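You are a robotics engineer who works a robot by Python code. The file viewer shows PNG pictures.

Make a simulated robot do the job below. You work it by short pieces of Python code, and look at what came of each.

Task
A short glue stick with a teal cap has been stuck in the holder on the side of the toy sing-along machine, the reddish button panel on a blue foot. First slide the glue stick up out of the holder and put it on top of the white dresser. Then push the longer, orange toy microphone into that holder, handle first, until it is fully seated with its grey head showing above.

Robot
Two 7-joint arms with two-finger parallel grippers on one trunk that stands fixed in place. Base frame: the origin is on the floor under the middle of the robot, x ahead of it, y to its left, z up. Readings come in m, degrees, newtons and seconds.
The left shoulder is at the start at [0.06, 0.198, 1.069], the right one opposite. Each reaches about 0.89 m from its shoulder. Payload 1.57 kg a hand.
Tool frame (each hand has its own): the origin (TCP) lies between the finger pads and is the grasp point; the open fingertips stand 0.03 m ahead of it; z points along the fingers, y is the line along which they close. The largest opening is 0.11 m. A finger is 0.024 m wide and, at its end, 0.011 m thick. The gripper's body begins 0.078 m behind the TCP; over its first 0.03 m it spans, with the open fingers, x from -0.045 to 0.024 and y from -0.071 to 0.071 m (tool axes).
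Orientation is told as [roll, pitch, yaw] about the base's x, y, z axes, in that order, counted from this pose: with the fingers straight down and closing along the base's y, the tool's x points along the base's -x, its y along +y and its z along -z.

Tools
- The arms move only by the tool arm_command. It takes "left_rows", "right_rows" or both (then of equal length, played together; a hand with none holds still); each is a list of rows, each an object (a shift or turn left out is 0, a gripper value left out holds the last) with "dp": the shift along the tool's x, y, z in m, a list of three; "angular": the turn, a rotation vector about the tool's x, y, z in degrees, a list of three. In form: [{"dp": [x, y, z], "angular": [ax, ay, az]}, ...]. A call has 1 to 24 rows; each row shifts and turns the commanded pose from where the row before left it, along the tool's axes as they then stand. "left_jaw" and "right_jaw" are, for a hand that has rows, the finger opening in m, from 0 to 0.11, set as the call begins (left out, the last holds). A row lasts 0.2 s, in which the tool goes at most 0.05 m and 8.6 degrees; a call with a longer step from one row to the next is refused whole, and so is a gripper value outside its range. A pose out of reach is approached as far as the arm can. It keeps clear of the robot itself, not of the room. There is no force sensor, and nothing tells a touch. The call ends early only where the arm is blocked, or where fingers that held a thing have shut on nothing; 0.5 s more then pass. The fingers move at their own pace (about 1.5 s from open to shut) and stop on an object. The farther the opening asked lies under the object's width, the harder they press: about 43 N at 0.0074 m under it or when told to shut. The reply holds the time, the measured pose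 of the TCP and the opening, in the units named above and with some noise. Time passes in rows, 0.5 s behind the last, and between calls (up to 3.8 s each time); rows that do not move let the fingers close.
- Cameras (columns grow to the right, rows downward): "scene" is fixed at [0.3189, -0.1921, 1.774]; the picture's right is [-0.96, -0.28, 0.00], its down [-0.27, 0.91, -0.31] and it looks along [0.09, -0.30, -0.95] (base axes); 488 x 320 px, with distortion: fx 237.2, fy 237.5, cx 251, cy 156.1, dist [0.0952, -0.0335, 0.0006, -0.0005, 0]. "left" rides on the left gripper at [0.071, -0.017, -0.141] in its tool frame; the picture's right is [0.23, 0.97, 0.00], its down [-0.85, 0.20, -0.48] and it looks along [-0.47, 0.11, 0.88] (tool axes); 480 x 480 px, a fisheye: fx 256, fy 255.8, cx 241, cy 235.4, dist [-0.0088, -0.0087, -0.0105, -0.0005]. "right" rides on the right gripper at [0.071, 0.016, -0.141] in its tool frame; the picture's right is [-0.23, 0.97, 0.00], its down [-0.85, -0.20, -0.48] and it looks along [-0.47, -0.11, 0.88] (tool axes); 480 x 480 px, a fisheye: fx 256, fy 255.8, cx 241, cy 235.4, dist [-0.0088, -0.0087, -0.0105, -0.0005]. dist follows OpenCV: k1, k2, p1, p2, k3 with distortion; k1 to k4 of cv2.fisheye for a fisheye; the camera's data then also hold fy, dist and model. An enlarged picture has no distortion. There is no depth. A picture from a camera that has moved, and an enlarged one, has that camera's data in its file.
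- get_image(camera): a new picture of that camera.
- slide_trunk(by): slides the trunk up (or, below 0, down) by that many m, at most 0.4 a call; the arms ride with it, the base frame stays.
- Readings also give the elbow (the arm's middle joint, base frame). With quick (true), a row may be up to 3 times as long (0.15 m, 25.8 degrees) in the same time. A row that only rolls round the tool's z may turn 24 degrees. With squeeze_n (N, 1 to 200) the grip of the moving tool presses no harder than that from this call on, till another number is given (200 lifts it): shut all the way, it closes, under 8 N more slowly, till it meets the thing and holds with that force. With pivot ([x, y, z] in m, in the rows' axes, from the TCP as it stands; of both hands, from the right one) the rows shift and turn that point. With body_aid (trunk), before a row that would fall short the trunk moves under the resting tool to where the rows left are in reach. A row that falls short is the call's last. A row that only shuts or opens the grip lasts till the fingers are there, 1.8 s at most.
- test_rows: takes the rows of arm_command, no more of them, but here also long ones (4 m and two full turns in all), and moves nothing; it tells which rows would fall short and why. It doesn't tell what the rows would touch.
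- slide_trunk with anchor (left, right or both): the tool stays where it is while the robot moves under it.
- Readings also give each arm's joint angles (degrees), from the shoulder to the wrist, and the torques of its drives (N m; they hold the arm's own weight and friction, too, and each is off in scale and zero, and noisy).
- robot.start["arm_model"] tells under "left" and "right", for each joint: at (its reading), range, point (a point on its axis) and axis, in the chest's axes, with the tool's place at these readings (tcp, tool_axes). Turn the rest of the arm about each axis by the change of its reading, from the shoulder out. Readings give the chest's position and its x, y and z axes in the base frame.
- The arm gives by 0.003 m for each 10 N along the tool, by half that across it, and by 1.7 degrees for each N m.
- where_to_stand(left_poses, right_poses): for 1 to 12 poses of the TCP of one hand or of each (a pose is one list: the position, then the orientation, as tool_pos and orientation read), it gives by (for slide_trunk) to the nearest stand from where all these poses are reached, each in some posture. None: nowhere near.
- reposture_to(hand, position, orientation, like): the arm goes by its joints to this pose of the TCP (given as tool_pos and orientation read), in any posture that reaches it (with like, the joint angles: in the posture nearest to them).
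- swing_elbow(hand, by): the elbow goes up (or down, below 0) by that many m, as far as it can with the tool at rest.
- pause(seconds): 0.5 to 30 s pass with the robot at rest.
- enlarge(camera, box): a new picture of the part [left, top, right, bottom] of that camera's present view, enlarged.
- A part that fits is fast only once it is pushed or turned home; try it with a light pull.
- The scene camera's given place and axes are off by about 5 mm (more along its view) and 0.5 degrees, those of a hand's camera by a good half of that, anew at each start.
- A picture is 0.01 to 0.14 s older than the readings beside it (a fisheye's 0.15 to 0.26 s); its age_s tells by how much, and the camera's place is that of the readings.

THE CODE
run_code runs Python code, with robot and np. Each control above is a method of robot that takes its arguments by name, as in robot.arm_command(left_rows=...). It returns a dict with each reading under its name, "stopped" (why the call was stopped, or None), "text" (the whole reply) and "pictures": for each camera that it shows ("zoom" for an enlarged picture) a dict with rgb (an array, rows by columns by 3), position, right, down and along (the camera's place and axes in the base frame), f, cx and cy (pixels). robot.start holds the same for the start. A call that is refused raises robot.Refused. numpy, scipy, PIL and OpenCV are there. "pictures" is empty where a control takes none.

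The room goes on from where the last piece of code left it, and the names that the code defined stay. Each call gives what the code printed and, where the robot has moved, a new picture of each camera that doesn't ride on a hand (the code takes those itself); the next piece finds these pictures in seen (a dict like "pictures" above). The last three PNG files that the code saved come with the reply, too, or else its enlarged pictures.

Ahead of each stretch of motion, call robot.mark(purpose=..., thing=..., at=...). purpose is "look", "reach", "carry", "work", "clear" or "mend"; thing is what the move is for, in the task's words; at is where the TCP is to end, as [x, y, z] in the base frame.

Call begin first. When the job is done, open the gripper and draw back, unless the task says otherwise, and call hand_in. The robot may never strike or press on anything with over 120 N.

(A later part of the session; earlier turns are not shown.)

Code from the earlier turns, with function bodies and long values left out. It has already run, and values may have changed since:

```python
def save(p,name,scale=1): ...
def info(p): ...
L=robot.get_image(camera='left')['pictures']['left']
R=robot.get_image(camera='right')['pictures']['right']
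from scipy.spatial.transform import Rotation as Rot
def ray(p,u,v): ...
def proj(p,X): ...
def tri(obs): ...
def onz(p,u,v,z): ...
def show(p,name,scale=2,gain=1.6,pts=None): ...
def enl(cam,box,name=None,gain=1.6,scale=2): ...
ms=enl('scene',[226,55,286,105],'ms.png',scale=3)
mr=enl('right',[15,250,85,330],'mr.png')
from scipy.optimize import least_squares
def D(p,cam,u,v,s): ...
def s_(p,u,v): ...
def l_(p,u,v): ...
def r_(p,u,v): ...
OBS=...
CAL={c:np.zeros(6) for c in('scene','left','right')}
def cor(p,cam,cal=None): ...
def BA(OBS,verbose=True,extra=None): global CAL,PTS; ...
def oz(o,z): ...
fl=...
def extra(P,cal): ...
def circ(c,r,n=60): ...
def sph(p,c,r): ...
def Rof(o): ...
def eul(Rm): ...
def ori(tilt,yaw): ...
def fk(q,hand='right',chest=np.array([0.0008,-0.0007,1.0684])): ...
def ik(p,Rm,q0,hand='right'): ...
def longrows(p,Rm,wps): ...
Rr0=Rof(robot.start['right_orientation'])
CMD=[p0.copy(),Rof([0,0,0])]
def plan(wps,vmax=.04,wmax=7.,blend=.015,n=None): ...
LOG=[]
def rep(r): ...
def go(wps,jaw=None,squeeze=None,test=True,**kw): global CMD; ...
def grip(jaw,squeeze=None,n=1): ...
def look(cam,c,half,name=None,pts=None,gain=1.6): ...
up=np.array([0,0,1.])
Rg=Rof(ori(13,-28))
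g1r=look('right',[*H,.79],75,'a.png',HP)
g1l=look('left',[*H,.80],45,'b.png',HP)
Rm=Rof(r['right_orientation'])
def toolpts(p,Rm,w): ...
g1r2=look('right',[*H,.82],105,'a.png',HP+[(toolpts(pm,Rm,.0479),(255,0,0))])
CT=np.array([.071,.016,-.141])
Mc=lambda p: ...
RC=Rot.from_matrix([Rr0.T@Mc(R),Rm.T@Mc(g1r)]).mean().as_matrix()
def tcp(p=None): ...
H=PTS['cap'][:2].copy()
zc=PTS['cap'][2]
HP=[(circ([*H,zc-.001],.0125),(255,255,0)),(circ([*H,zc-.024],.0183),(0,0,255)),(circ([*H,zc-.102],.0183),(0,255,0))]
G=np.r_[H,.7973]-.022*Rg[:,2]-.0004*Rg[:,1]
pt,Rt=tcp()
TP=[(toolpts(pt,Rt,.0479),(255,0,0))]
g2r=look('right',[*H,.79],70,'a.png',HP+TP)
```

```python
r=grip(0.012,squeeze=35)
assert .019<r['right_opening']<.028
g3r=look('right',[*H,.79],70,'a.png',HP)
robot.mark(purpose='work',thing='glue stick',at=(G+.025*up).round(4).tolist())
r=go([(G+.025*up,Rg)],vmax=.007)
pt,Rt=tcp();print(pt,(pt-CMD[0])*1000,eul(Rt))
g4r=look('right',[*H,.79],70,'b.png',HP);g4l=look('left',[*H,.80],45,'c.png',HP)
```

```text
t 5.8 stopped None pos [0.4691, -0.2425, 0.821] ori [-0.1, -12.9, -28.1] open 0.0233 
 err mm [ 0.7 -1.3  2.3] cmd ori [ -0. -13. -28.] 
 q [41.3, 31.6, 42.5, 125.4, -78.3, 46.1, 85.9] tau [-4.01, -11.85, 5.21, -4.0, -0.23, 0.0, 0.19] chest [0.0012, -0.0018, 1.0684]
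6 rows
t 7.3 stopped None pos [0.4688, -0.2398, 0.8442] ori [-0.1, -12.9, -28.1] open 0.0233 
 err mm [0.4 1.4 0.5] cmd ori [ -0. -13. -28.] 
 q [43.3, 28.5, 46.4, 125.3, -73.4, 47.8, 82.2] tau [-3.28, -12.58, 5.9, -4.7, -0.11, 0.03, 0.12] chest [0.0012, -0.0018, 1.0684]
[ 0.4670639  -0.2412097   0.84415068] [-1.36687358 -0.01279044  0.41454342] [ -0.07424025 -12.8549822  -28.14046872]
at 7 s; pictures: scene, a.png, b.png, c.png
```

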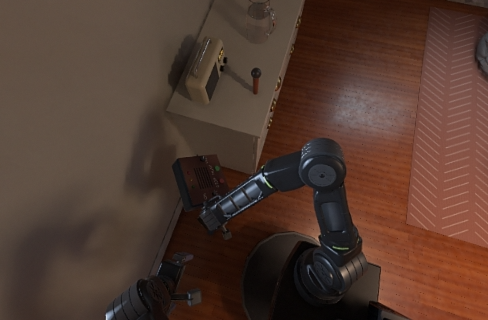

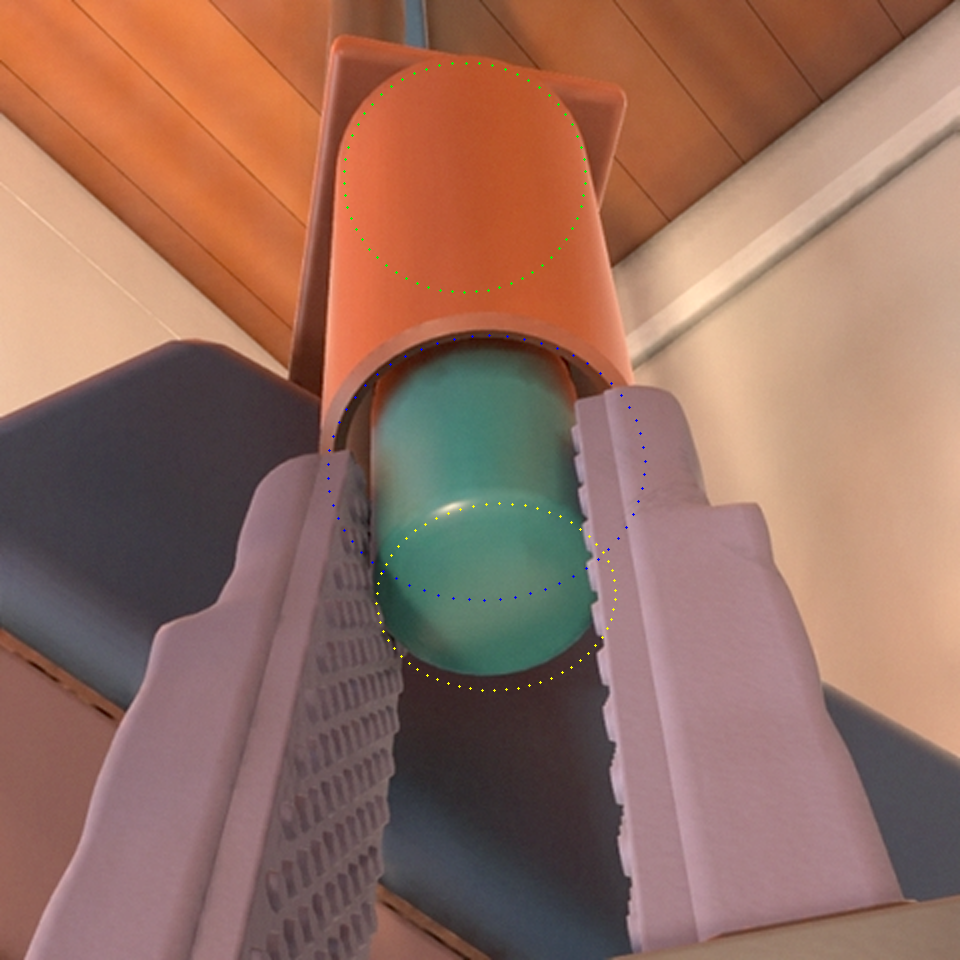

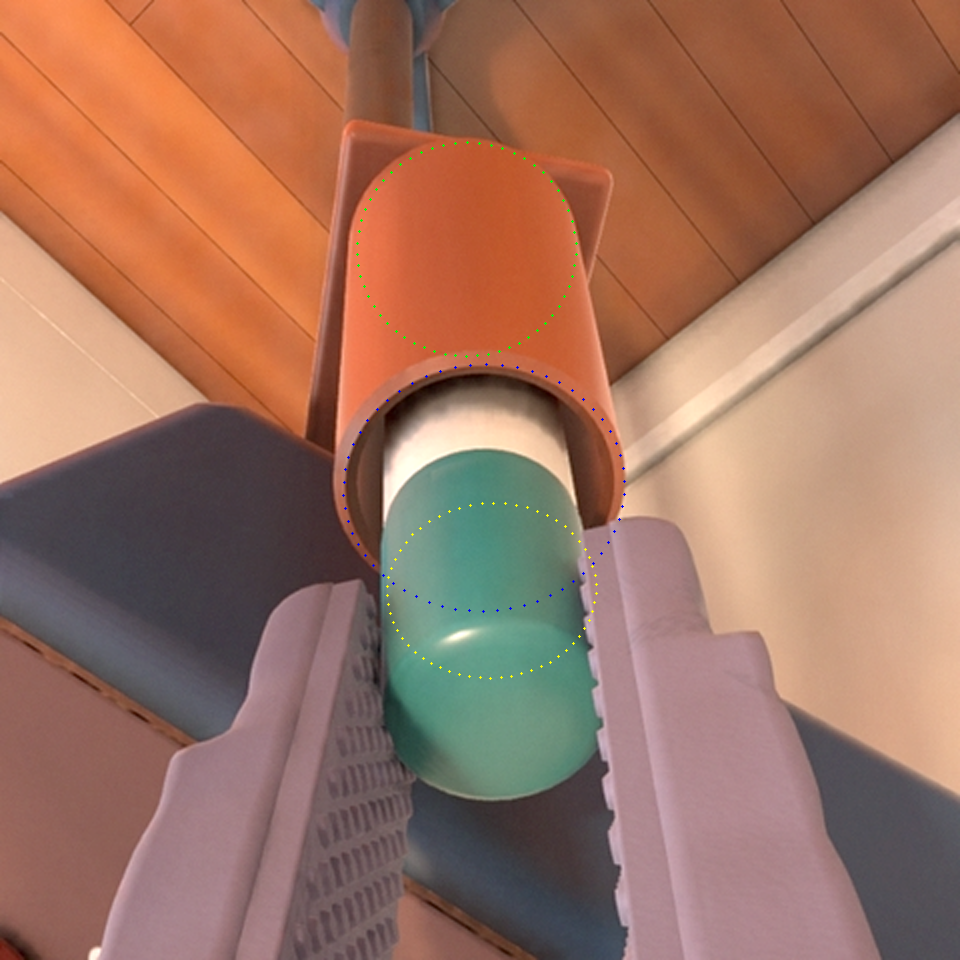

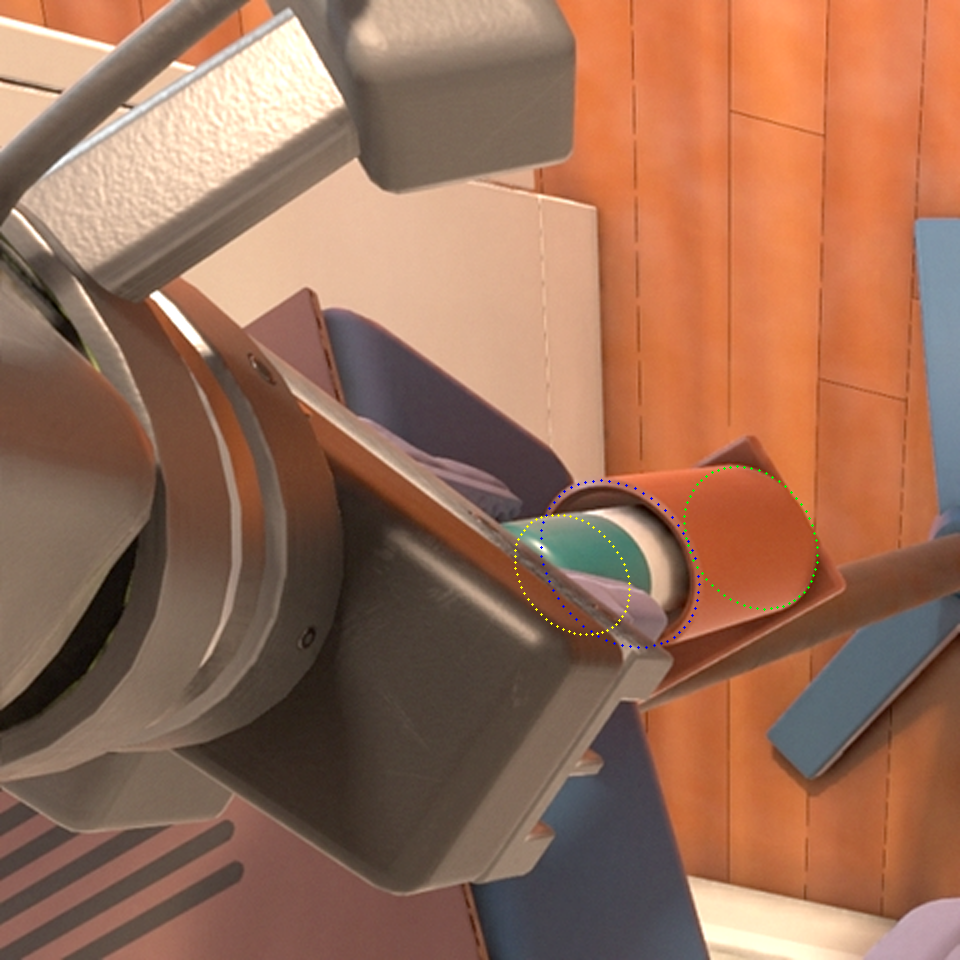

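```python
robot.mark(purpose='work',thing='glue stick',at=(G+.15*up).round(4).tolist())
r=go([(G+.15*up,Rg)],vmax=.02)
pt,Rt=tcp();print(pt,(pt-CMD[0])*1000,eul(Rt))
GP=[(circ([*H,zc+.149],.0125),(255,255,0)),(circ([*H,zc+.15-.10],.012),(255,0,0))]
g5r=look('right',[*H,.88],70,'b.png',HP[1:]+GP);g5l=look('left',[*H,.84],40,'c.png',HP[1:]+GP);g5l2=look('left',[*H,.78],18,'a.png',HP[1:2],gain=2.5)
```

```text
9 rows
t 9.5 stopped None pos [0.4683, -0.2397, 0.9693] ori [-0.1, -12.9, -28.1] open 0.0233 
 err mm [-0.1  1.5  0.6] cmd ori [ -0. -13. -28.] 
 q [50.8, 11.2, 60.2, 119.7, -46.6, 55.9, 61.9] tau [-3.35, -8.7, 4.05, -6.7, -0.19, -0.1, 0.17] chest [0.0023, 0.0003, 1.067]
[ 0.46742449 -0.24158668  0.96939546] [-1.00628916 -0.3897631   0.65932035] [  0.08326801 -12.90486644 -28.25621213]
at 9 s; pictures: scene, b.png, c.png, a.png
```

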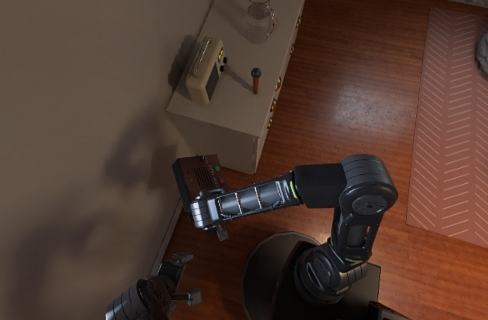

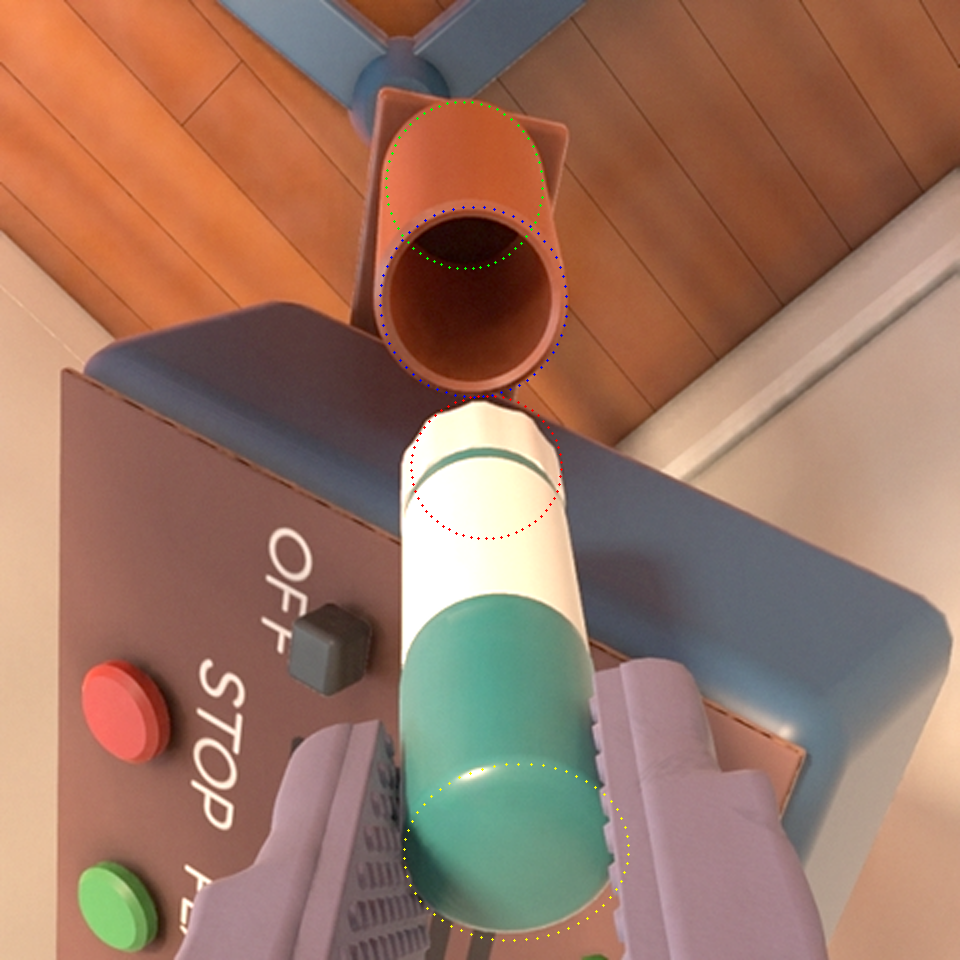

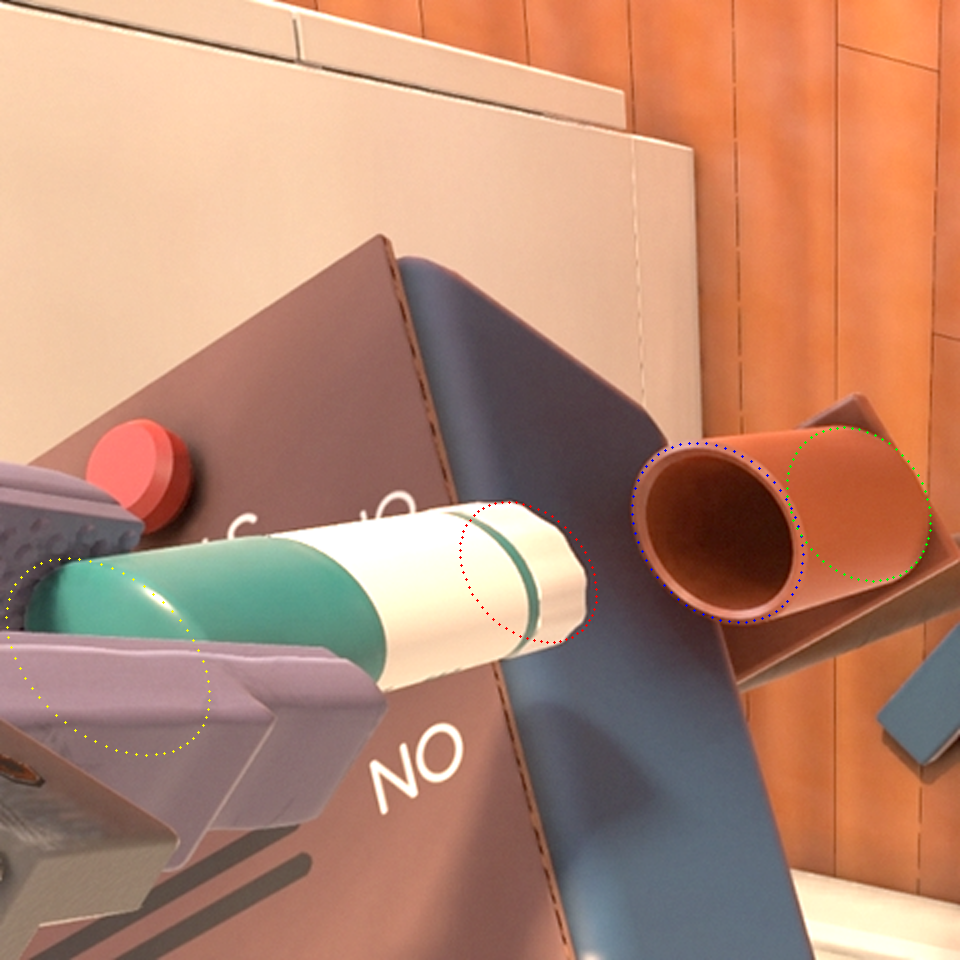

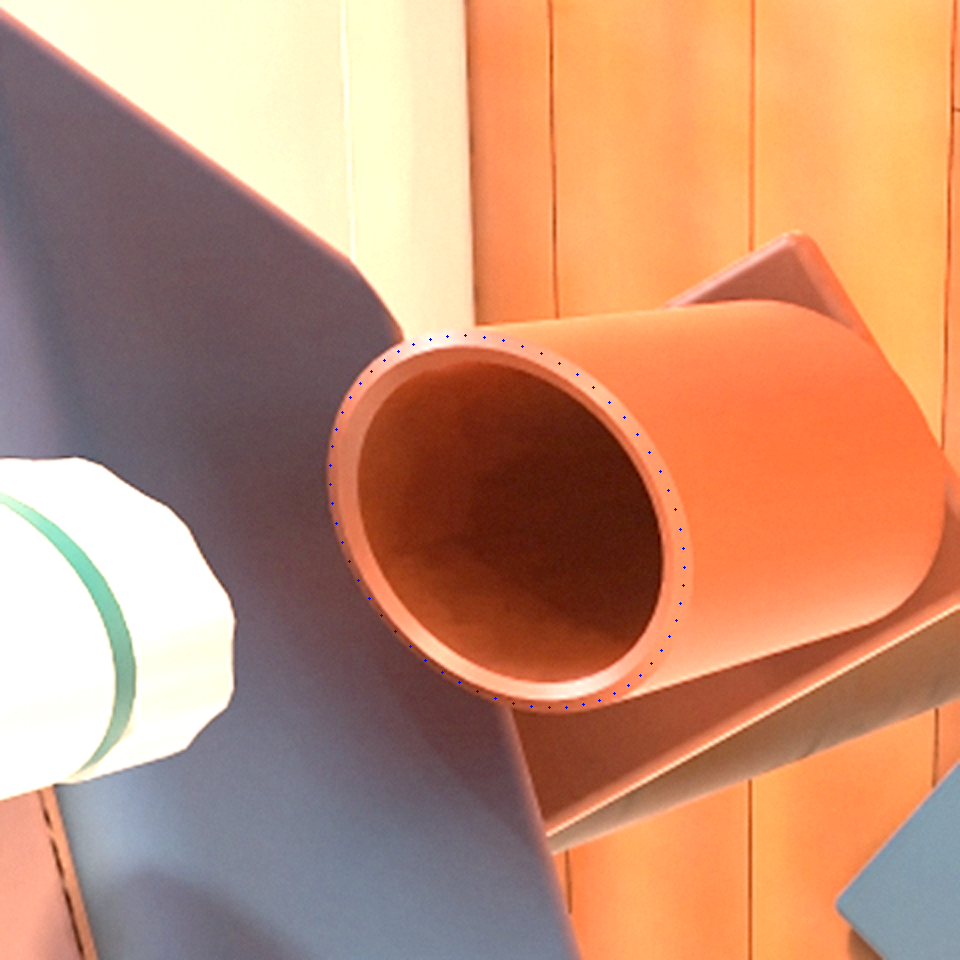

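```python
def rr(o): return ray(cor(o[0],o[1]),o[2],o[3])
def axisfit(edges,x0,zref,taper=False):
    rs=[rr(o) for o in edges]
    def f(x):
        c=np.r_[x[:2],zref];a=np.r_[x[2:4],1];a/=np.linalg.norm(a);out=[]
        for o,d in rs:
            n=np.cross(a,d);n/=np.linalg.norm(n)
            t=np.linalg.lstsq(np.stack([a,-d],1),o-c,rcond=None)[0][0]
            out.append(abs((o-c)@n)-x[4]-(x[5]*t if taper else 0))
        return np.array(out)*1000
    s=least_squares(f,np.r_[x0,0,0,.012,[0]*taper],x_scale=.01);print('c',s.x[:2].round(4),'lean',np.degrees(s.x[2:4]).round(2),'r',s.x[4:].round(4),s.fun.round(2));return s.x
x=axisfit([r_(g5r,401,490),r_(g5r,400,700),r_(g5r,564,495),r_(g5r,589,650),l_(g5l,450,508),l_(g5l,272,535),l_(g5l,130,553),l_(g5l,515,655),l_(g5l,388,691)],H,.86)
for o in (r_(g5r,480,401),l_(g5l,586,600),l_(g5l,570,545)):
    for z in (.856,.858,.86,.862,.864): print(z,np.linalg.norm(oz(o,z)[:2]-x[:2]).round(4),end='; ')
    print()
OBS['pc1']+= [r_(g2r,332,66),r_(g4r,347,130),r_(g5r,381,94)];OBS['pc2']+=[r_(g2r,620,115),r_(g4r,609,177),r_(g5r,567,130)]
OBS['A'].append(r_(g5r,62,369));OBS['OFF'].append(r_(g5r,290,551));OBS['STOP'].append(r_(g5r,217,762));OBS['C'].append(r_(g5r,803,752));OBS['red'].append(r_(g5r,119,714));OBS['green'].append(r_(g5r,112,909))
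OBS['fl1'].append(r_(g5r,243,62));OBS['fl0'].append(r_(g5r,184,124));OBS['cap'].append(r_(g2r,491,602))
BA(OBS,extra=extra)
```

```text
c [ 0.4738 -0.245 ] lean [ 0.35 -0.04] r [0.0125] [ 0.25  0.12  0.21  0.1  -0.18 -0.28  0.08 -0.13 -0.16]
0.856 0.0119; 0.858 0.0127; 0.86 0.0136; 0.862 0.0143; 0.864 0.0152; 
0.856 0.0107; 0.858 0.0117; 0.86 0.0128; 0.862 0.0137; 0.864 0.0148; 
0.856 0.0107; 0.858 0.0118; 0.86 0.013; 0.862 0.0141; 0.864 0.0153; 
scene [ 9.1  4.6 -3.6] [ 0.33  0.02 -0.05]
left [-3.  -0.7  0.5] [-0.35 -0.1   0.21]
right [ 5.1 -1.   0.8] [ 0.07  0.21 -0.04]
A [ 0.4322 -0.3173  0.7674] [0.0006, 0.0003, 0.0009, 0.0003, 0.0005]
B [ 0.5537 -0.4741  0.7671] [0.0002, 0.0002, 0.0001]
C [ 0.5453 -0.2307  0.8724] [0.0002, 0.0003, 0.0004]
D [ 0.6656 -0.388   0.8729] [0.0, 0.0]
ON [ 0.5178 -0.2725  0.8399] [0.0001, 0.0002, 0.0003, 0.0004]
OFF [ 0.4807 -0.2967  0.8062] [0.0001, 0.0001, 0.0003, 0.0004]
STOP [ 0.5088 -0.3509  0.7986] [0.0008, 0.0011, 0.0007, 0.0011]
red [ 0.4879 -0.3626  0.7891] [0.0007, 0.0006, 0.0007, 0.0003]
green [ 0.5248 -0.4099  0.7888] [0.0002, 0.0001, 0.0002, 0.0004]
pc1 [ 0.4481 -0.2418  0.7068] [0.0007, 0.0003, 0.0002, 0.0007, 0.0007, 0.001, 0.0002]
pc2 [ 0.4811 -0.2153  0.7076] [0.0008, 0.0004, 0.0001, 0.0005, 0.0007, 0.0008, 0.0004]
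f1a [ 0.3829 -0.4069  0.0253] [0.0007, 0.0001, 0.0007]
f1b [ 0.3746 -0.371   0.0248] [0.0008, 0.0003, 0.0005]
f2a [ 0.6037 -0.1195  0.0221] [0.0007, 0.0007]
f2b [ 0.5644 -0.1157  0.024 ] [0.0002, 0.0002]
f3a [ 0.7187 -0.4937  0.0228] [0.0009, 0.0009]
f3b [ 0.744  -0.4667  0.0143] [0.0005, 0.0005]
cap [ 0.4738 -0.2408  0.809 ] [0.0004, 0.0006, 0.0003, 0.0003, 0.0004]
head [ 0.4673 -0.8073  0.9405] [0.0002, 0.0002]
dback [ 0.8328 -0.5989  0.8009] [0.0003, 0.0003]
dfront [ 0.3859 -0.5961  0.8005] [0.0004, 0.0006, 0.0008]
dfrontlow [ 0.3858 -0.5974  0.7807] [0.0004, 0.0004, 0.0001]
fl0 [ 4.852e-01 -4.715e-01  2.000e-04] [0.0005, 0.0007, 0.0007, 0.0014, 0.0016]
fl1 [ 4.856e-01 -4.163e-01  1.000e-04] [0.0003, 0.0003, 0.0008, 0.0016, 0.0011]
fl2 [ 4.739e-01 -3.013e-01 -1.000e-04] [0.0005, 0.0005]
fl3 [ 0.4745 -0.2457 -0.    ] [0.0005, 0.0005]
fl4 [ 0.4745 -0.1852  0.    ] [0.0007, 0.0007]
fl5 [ 0.475  -0.1312  0.    ] [0.0, 0.0]
at 9 s; pictures: none, as the robot has not moved
```

```python
VIEW={}
def vkey(p,cam): return (cam,)+tuple(np.round(p['position'],4))
def cor(p,cam,cal=None,view=None):
    c=(cal or CAL)[cam]+(VIEW if view is None else view).get(vkey(p,cam),0)
    M_=np.stack([p['right'],p['down'],p['along']],1)
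    q=dict(p);q['position']=np.array(p['position'])+M_@c[:3];q['right'],q['down'],q['along']=(M_@Rot.from_rotvec(c[3:]).as_matrix()).T
    return q
def BA(OBS,extra=extra,names_print=('cap','head','dfront','dback','pc1','pc2')):
    global CAL,PTS,VIEW
    names=list(OBS);cams=list(CAL);obs=[(i,o) for i,n in enumerate(names) for o in OBS[n]]
    keys=sorted({vkey(o[0],o[1]) for _,o in obs})
    X0=np.array([tri([(cor(o[0],o[1]),o[2],o[3]) for o in OBS[n]])[0] for n in names])
    Ms=np.array([Mc(o[0]) for _,o in obs]);Os=np.array([o[0]['position'] for _,o in obs])
    dl=np.array([np.linalg.solve(Mc(o[0]),ray(o[0],o[2],o[3])[1]) for _,o in obs])
    pi=[i for i,_ in obs];ci=[cams.index(o[1]) for _,o in obs];vi=[keys.index(vkey(o[0],o[1])) for _,o in obs]
    sg=np.array([np.r_[.004,.004,.007,[np.radians(.4)]*3]]+[np.r_[.0018,.0018,.003,[np.radians(.22)]*3]]*2)
    sv=np.array([np.r_[[.0007]*3,[np.radians(.08)]*3]*(.01 if k[0]=='scene' else 1) for k in keys]);nv=len(keys)*6
    fd=np.array([np.linalg.solve(Mc(g2r),ray(g2r,*r_(g2r,u,v)[2:])[1]) for u,v in((245,489),(687,391))])
    def res(x):
        c=x[:18].reshape(3,6);v=x[18:18+nv].reshape(-1,6);X=x[18+nv:].reshape(-1,3);e=c[ci]+v[vi]
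        o=Os+np.einsum('nij,nj->ni',Ms,e[:,:3]);d=np.einsum('nij,nj->ni',Ms,Rot.from_rotvec(e[:,3:]).apply(dl))
        w=X[pi]-o;dist=np.linalg.norm(w,axis=1)[:,None]
        ot=CT+RC@c[2,:3];dt=(RC@Rot.from_rotvec(c[2,3:]).apply(fd).T).T;F=(ot+dt*((.029-ot[2])/dt[:,2])[:,None]).mean(0)
        return np.r_[(c/sg).ravel(),(v/sv).ravel(),(np.cross(d,w/dist)/np.hypot(.0006,.0004/dist)).ravel(),extra(dict(zip(names,X)),None),F[1]/.0005,(F[0]-.011)/.0015]
    s=least_squares(res,np.r_[np.concatenate([CAL[c] for c in cams]),np.zeros(nv),X0.ravel()],loss='soft_l1',f_scale=2,x_scale=.01)
    CAL=dict(zip(cams,s.x[:18].reshape(3,6)));VIEW=dict(zip(keys,s.x[18:18+nv].reshape(-1,6)));PTS=dict(zip(names,s.x[18+nv:].reshape(-1,3)))
    for c in CAL: print(c,(CAL[c][:3]*1000).round(1),np.degrees(CAL[c][3:]).round(2))
    for n in names_print: print(n,PTS[n].round(4),tri([(cor(o[0],o[1]),o[2],o[3]) for o in OBS[n]])[1])
    print('fingers',s.fun[-2:].round(1))
BA(OBS)
Rp=Rof(ori(13,-45));PG=np.array([.53,-.655,.9115])
robot.mark(purpose='carry',thing='glue stick',at=PG.tolist())
r=go([([.46,-.36,.985],Rof(ori(13,-33))),([.52,-.635,.965],Rp),(PG+.012*up,Rp)],vmax=.045,blend=.025)
pt,Rt=tcp();print(pt,(pt-CMD[0])*1000,eul(Rt))
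p1r=look('right',PG-.09*up,70,'a.png',gain=1);p1l=look('left',PG-.09*up,25,'b.png',gain=1);p1s=look('scene',PG-.09*up,30,'c.png',gain=1.3)
```

```text
scene [ 8.1  2.  -4.5] [ 0.31  0.23 -0.21]
left [-3.7 -1.2 -0.7] [-0.11 -0.07  0.14]
right [ 2.2 -0.3  0.2] [ 0.25  0.14 -0.2 ]
cap [ 0.4718 -0.2433  0.8081] [0.0004, 0.0005, 0.0004, 0.0002, 0.0003]
head [ 0.4668 -0.8107  0.9404] [0.0002, 0.0002]
dfront [ 0.3841 -0.5993  0.8005] [0.0005, 0.0006, 0.0008]
dback [ 0.8309 -0.6004  0.8006] [0.0004, 0.0004]
pc1 [ 0.4456 -0.2443  0.7056] [0.0007, 0.0004, 0.0002, 0.0002, 0.0003, 0.0002, 0.0003]
pc2 [ 0.4788 -0.2177  0.7062] [0.0009, 0.0003, 0.0001, 0.0003, 0.0004, 0.0002, 0.0004]
fingers [ 0.3 -0. ]
13 rows
t 12.5 stopped None pos [0.5301, -0.6549, 0.9236] ori [-0.3, -12.9, -44.7] open 0.0233 
 err mm [0.1 0.1 0.1] cmd ori [  0. -13. -45.] 
 q [59.0, 44.5, 40.7, 53.7, -49.9, 68.5, 20.2] tau [-4.12, -21.6, 4.73, -5.62, -0.09, -0.4, 0.22] chest [0.0014, -0.0023, 1.0695]
[ 0.52875614 -0.6564234   0.92380763] [-1.24386205 -1.42340376  0.3076295 ] [ -0.23620352 -12.80470827 -44.76538428]
at 12 s; pictures: scene, a.png, b.png, c.png
```

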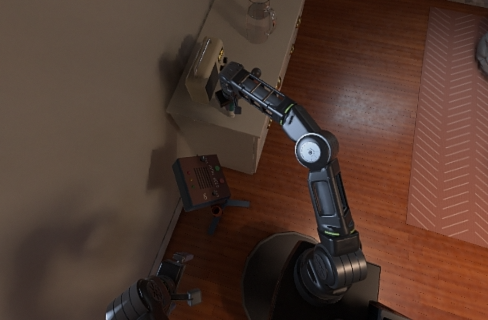

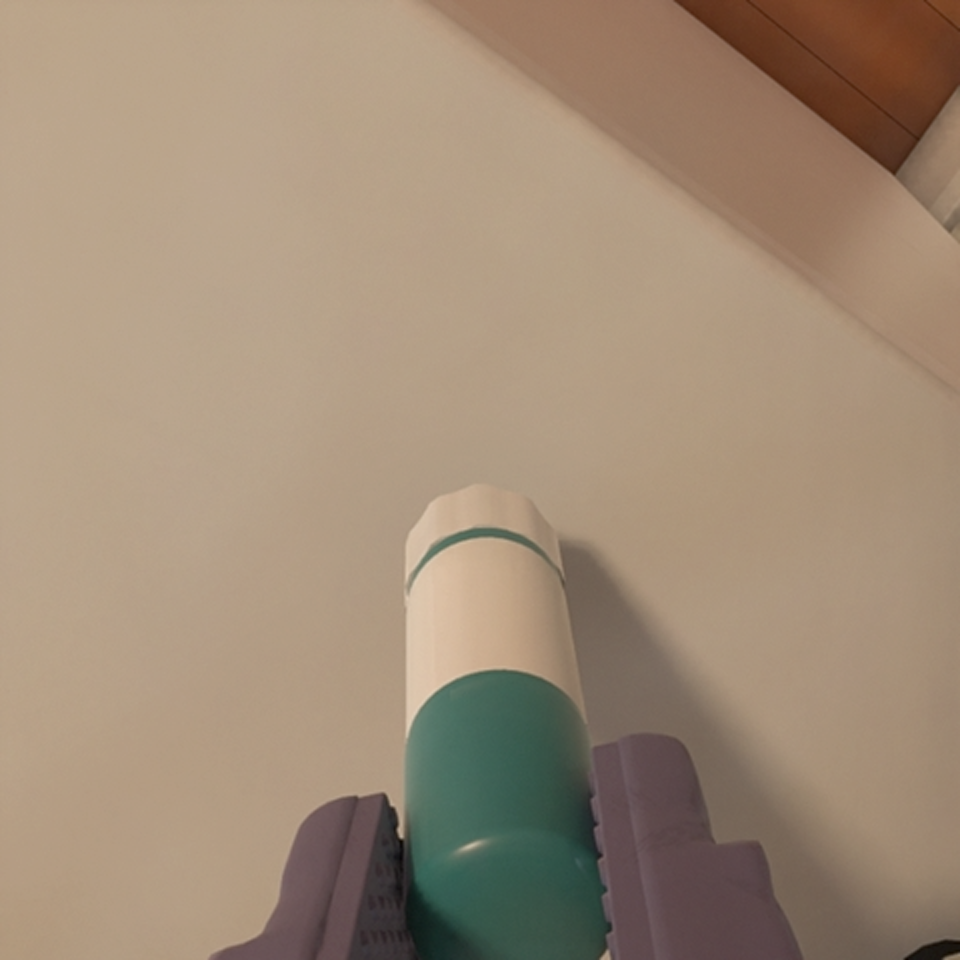

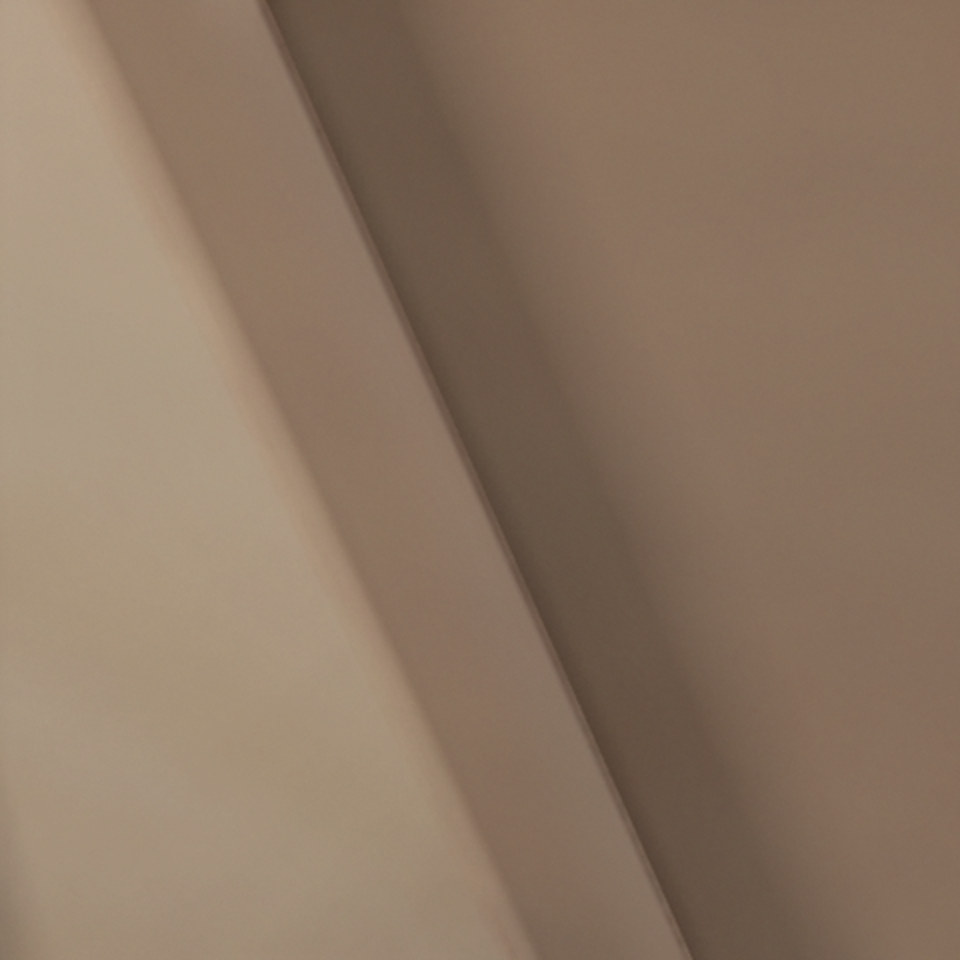

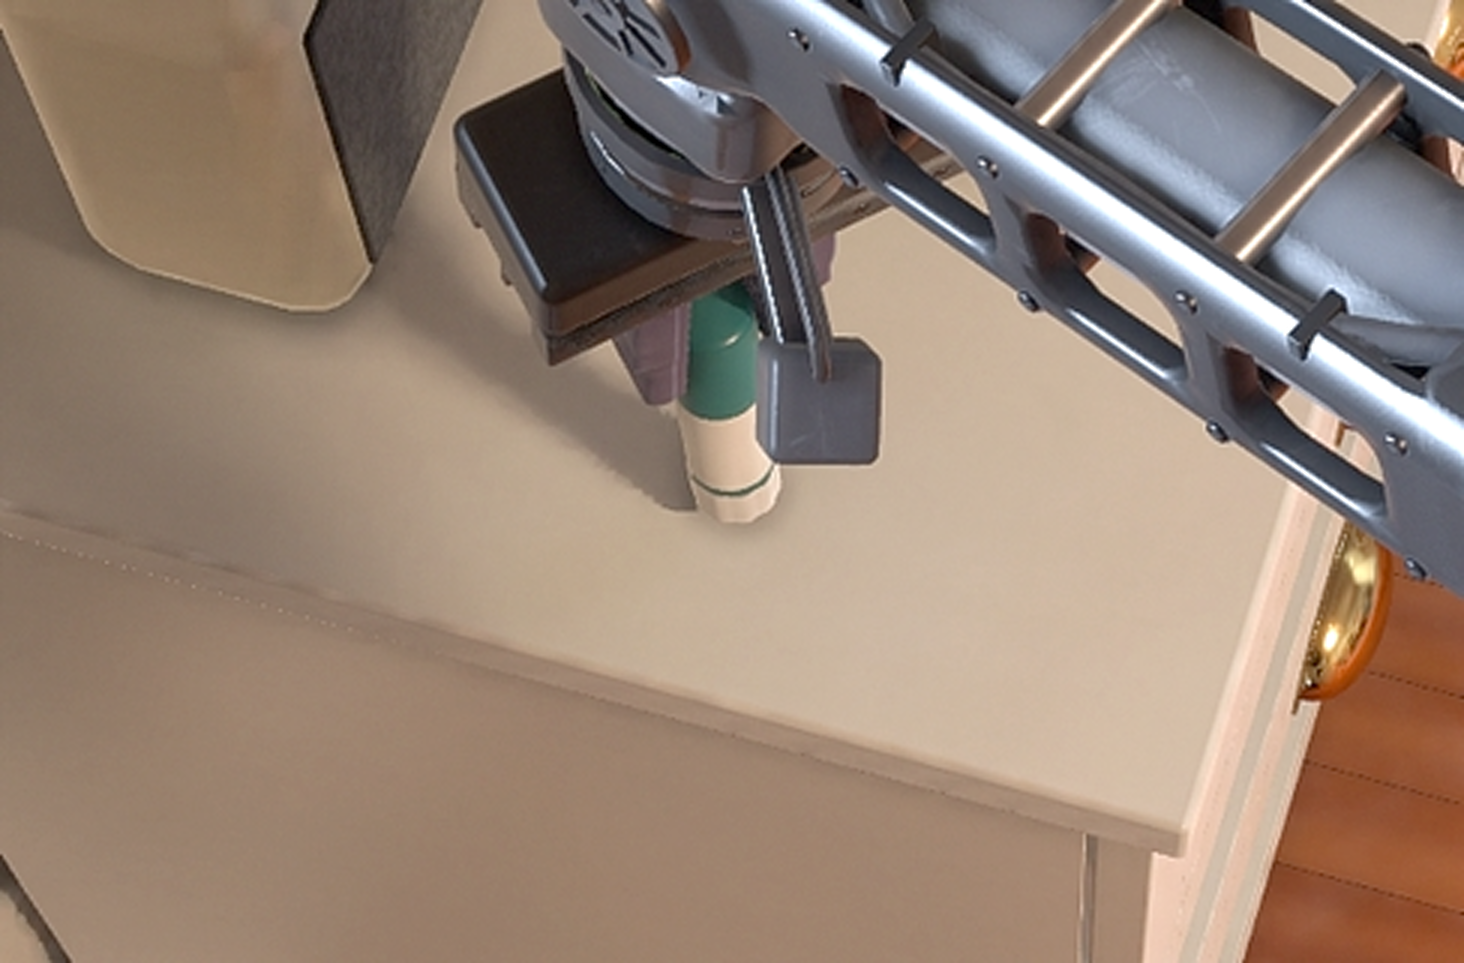

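```python
hd=PTS['head']
p1c=look('right',PTS['dfront'],35,'a.png',[(PTS['dfront'][None],(255,0,0))],gain=1.2)
f=robot.get_image(camera='right')['pictures']['right']
p1m=look('right',hd-.07*up,70,'b.png',[(sph(cor(f,'right'),hd,.0215),(255,255,0)),(circ([*hd[:2],.8015],.012),(0,0,255))],gain=1.2)
save(f,'c.png',2)
```

```text
at 12 s; pictures: a.png, b.png, c.png
```

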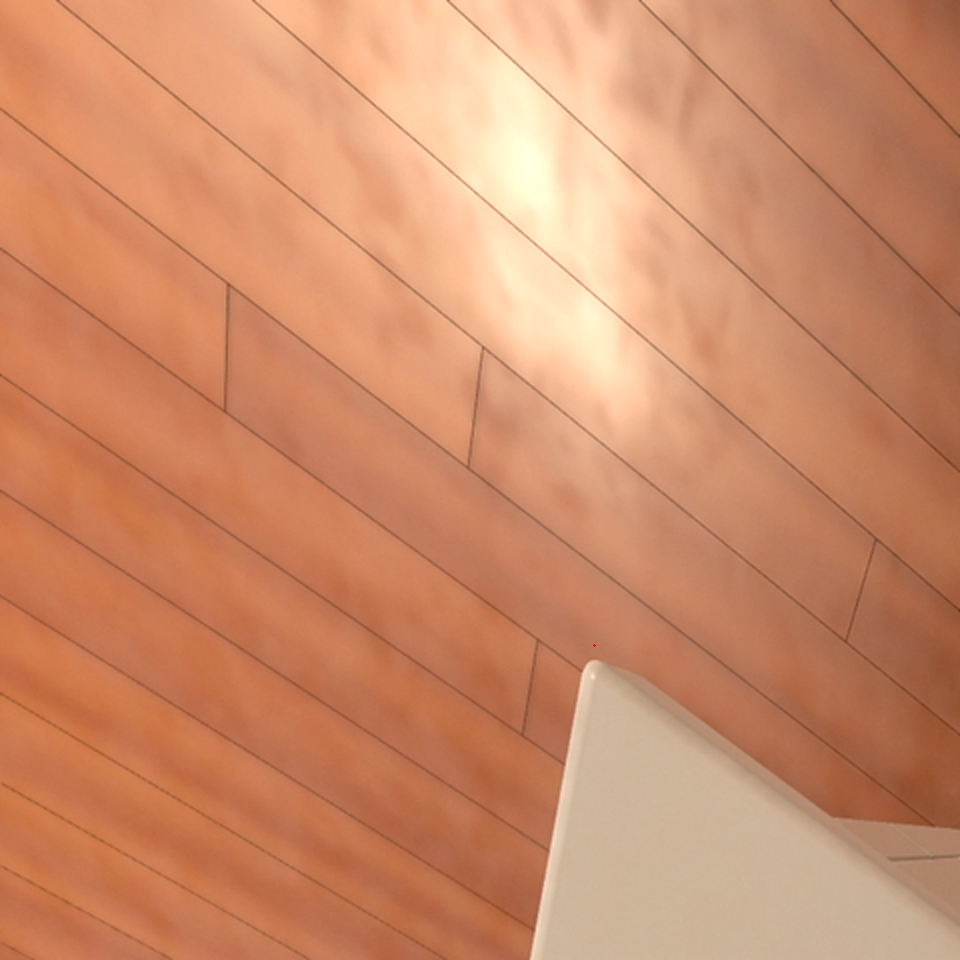

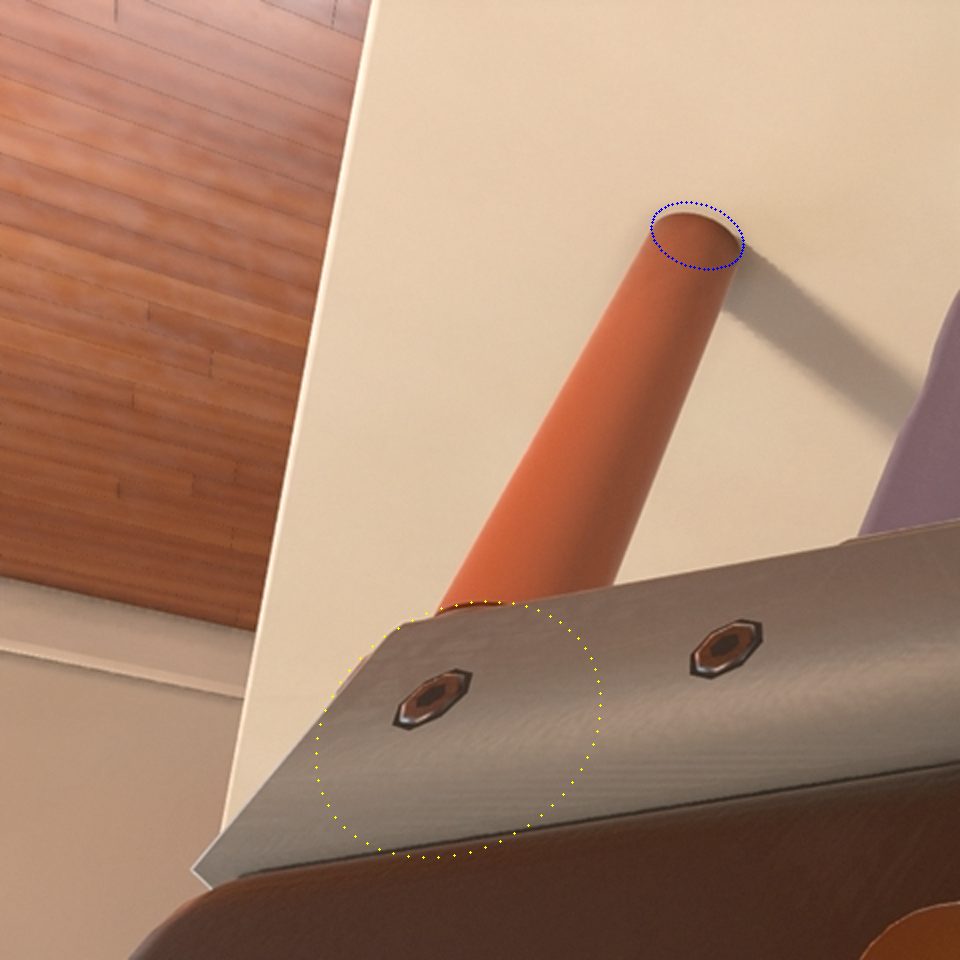

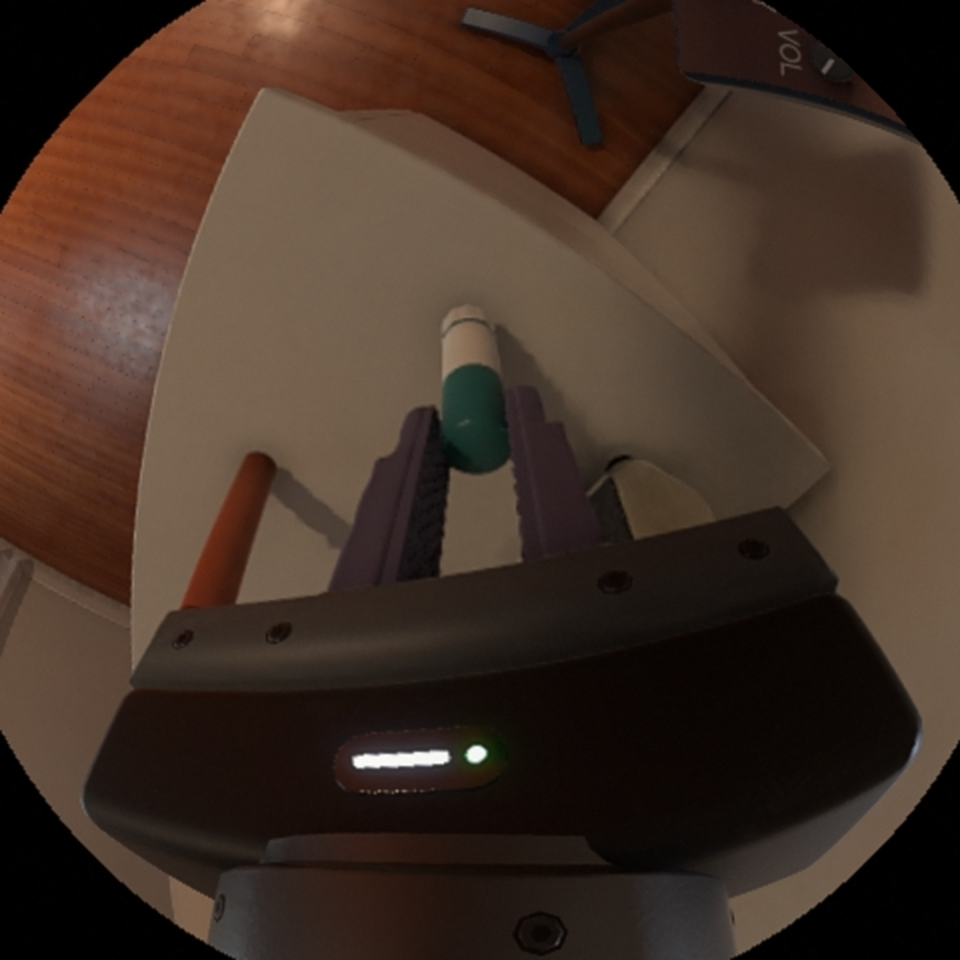

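```python
OBS['dfront'].append(r_(p1c,595,667))
OBS['mbase']=[r_(p1m,694,245),r_(mr,786,259),s_(ms,719,714)]
for o in (r_(p1c,537,642),r_(p1c,523,735),r_(p1c,876,540),r_(p1c,847,640)):print(oz(o,0))
OBS['fl6']=[r_(p1c,537,642),fl[19]];OBS['fl7']=[r_(p1c,523,735),fl[18]]
BA(OBS,names_print=('cap','head','mbase','dfront','dback','fl6','fl7'))
x=axisfit([r_(g5r,401,490),r_(g5r,400,700),r_(g5r,564,495),r_(g5r,589,650),l_(g5l,450,508),l_(g5l,272,535),l_(g5l,130,553),l_(g5l,515,655),l_(g5l,388,691)],H,.86)
# foot circle of the stick from the hand and scene cameras
ed=[r_(p1r,482,484),r_(p1r,433,500),r_(p1r,524,492),r_(p1r,408,535),r_(p1r,553,522),s_(p1s,738,523),s_(p1s,705,511),s_(p1s,772,508)]
s=least_squares(lambda x:[1000*(np.linalg.norm((lambda o,d:o+d*(x[2]-o[2])/d[2])(*rr(e))[:2]-x[:2])-.0125) for e in ed],[.533,-.658,.813],x_scale=.01);print(s.x,s.fun.round(2))
```

```text
[ 0.0672 -0.7061  0.    ]
[ 0.0676 -0.761   0.    ]
[ 0.2459 -0.5343  0.    ]
[ 0.2459 -0.5893  0.    ]
scene [ 0.6 -0.1 20.1] [-0.14  0.39 -0.33]
left [-10.8  -0.3   0.9] [0.05 0.33 0.29]
right [1.9 4.5 3.4] [ 0.83  0.42 -0.13]
cap [ 0.4715 -0.2426  0.8144] [0.0005, 0.0005, 0.0005, 0.0002, 0.0007]
head [ 0.4676 -0.7905  0.9425] [0.0001, 0.0001]
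mbase [ 0.4651 -0.7855  0.8136] [0.0011, 0.0001, 0.0012]
dfront [ 0.387  -0.5845  0.8094] [0.0086, 0.007, 0.0118, 0.0266]
dback [ 0.8173 -0.5849  0.8084] [0.0009, 0.0009]
fl6 [ 0.2426 -0.5354 -0.001 ] [0.0008, 0.0008]
fl7 [ 2.405e-01 -5.884e-01 -1.000e-04] [0.0045, 0.0045]
fingers [-0.2 -2.5]
c [ 0.4723 -0.2438] lean [ 0.51 -0.26] r [0.0121] [ 0.14 -0.01  0.12 -0.02 -0.04 -0.2   0.11 -0.05 -0.05]
[ 0.54218509 -0.65358504  0.81649423] [ 1.55  2.2   7.39  8.74 15.09 12.2   6.58 13.74]
at 12 s; pictures: none, as the robot has not moved
```

```python
OBS['fl6']=[r_(p1c,876,540),fl[19]];OBS['fl7']=[r_(p1c,847,640),fl[18]]
CAL={c:np.zeros(6) for c in CAL};VIEW={}
BA(OBS,names_print=('cap','head','mbase','dfront','dback','fl6','fl7'))
x=axisfit([r_(g5r,401,490),r_(g5r,400,700),r_(g5r,564,495),r_(g5r,589,650),l_(g5l,450,508),l_(g5l,272,535),l_(g5l,130,553),l_(g5l,515,655),l_(g5l,388,691)],H,.86)
def circfit(ed,x0,r):
    s=least_squares(lambda x:[1000*(np.linalg.norm((lambda o,d:o+d*(x[2]-o[2])/d[2])(*rr(e))[:2]-x[:2])-r) for e in ed],x0,x_scale=.01);print(s.x.round(4),s.fun.round(2));return s.x
circfit(ed,[.533,-.658,.813],.0125)
circfit([r_(g5r,480,401),r_(g5r,431,420),r_(g5r,521,410),r_(g5r,404,455),r_(g5r,551,441),l_(g5l,586,600),l_(g5l,570,545),l_(g5l,522,504),l_(g5l,566,639)],[*H,.86],.0125)
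```

```text
scene [ 8.9  2.2 -7.1] [ 0.34  0.22 -0.2 ]
left [-3.1 -1.4 -0.9] [-0.12 -0.1   0.13]
right [ 2.2 -0.8 -0.5] [ 0.2   0.13 -0.22]
cap [ 0.4716 -0.2433  0.8077] [0.0004, 0.0005, 0.0003, 0.0003, 0.0003]
head [ 0.4665 -0.8126  0.9404] [0.0002, 0.0002]
mbase [ 0.4664 -0.8117  0.8034] [0.0001, 0.0001, 0.0001]
dfront [ 0.3838 -0.601   0.7993] [0.0004, 0.0006, 0.0008, 0.0001]
dback [ 0.8323 -0.6021  0.7996] [0.0003, 0.0003]
fl6 [ 2.448e-01 -5.340e-01 -3.000e-04] [0.0003, 0.0003]
fl7 [ 2.456e-01 -5.900e-01  5.000e-04] [0.0001, 0.0001]
fingers [0.4 0.3]
c [ 0.4722 -0.244 ] lean [0.22 0.28] r [0.0124] [ 0.2   0.04  0.17  0.03 -0.1  -0.24  0.09 -0.08 -0.1 ]
[ 0.5302 -0.6581  0.8196] [-0.29 -0.08  0.15  0.02  0.09  0.08 -0.11  0.2 ]
[ 0.472  -0.2438  0.8606] [-0.18 -0.41  0.03  0.1  -0.02 -0.05  0.14  0.42  0.07]
at 12 s; pictures: none, as the robot has not moved
```

```python
PG=np.array([.53,-.655,.9085])
robot.mark(purpose='carry',thing='glue stick',at=PG.tolist())
r=go([(PG,Rp)],vmax=.006)
def force(r,r0):
    q=r['right_joint angles'];t,_,P,A=fk(q);J=np.cross(A,t-P);dt=np.array(r['right_joint torques'])-r0['right_joint torques']
    w=1/np.array([.5,.7,.5,.5,.08,.08,.08]);return -np.linalg.lstsq(J*w[:,None],dt*w,rcond=None)[0].round(1)
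print(force(LOG[-1],LOG[-2]))
pt,Rt=tcp();print(pt,(pt-CMD[0])*1000,eul(Rt))
p2r=look('right',PG-.09*up,45,'a.png',gain=1);p2s=look('scene',PG-.09*up,18,'c.png',gain=1.3)
```

```text
4 rows
t 13.6 stopped None pos [0.53, -0.6552, 0.9101] ori [0.2, -12.8, -44.8] open 0.0233 
 err mm [ 0.  -0.2  1.6] cmd ori [  0. -13. -45.] 
 q [59.7, 45.1, 40.3, 54.8, -49.7, 66.5, 20.4] tau [-2.98, -19.77, 4.77, -5.93, -0.02, -0.33, 0.12] chest [0.0014, -0.0022, 1.0695]
[-0.1  0.2  2.1]
[ 0.52833637 -0.65528525  0.90981124] [-1.66362651 -0.28524507  1.31124076] [  0.29325238 -12.88852572 -44.89633028]
at 14 s; pictures: scene, a.png, c.png
```

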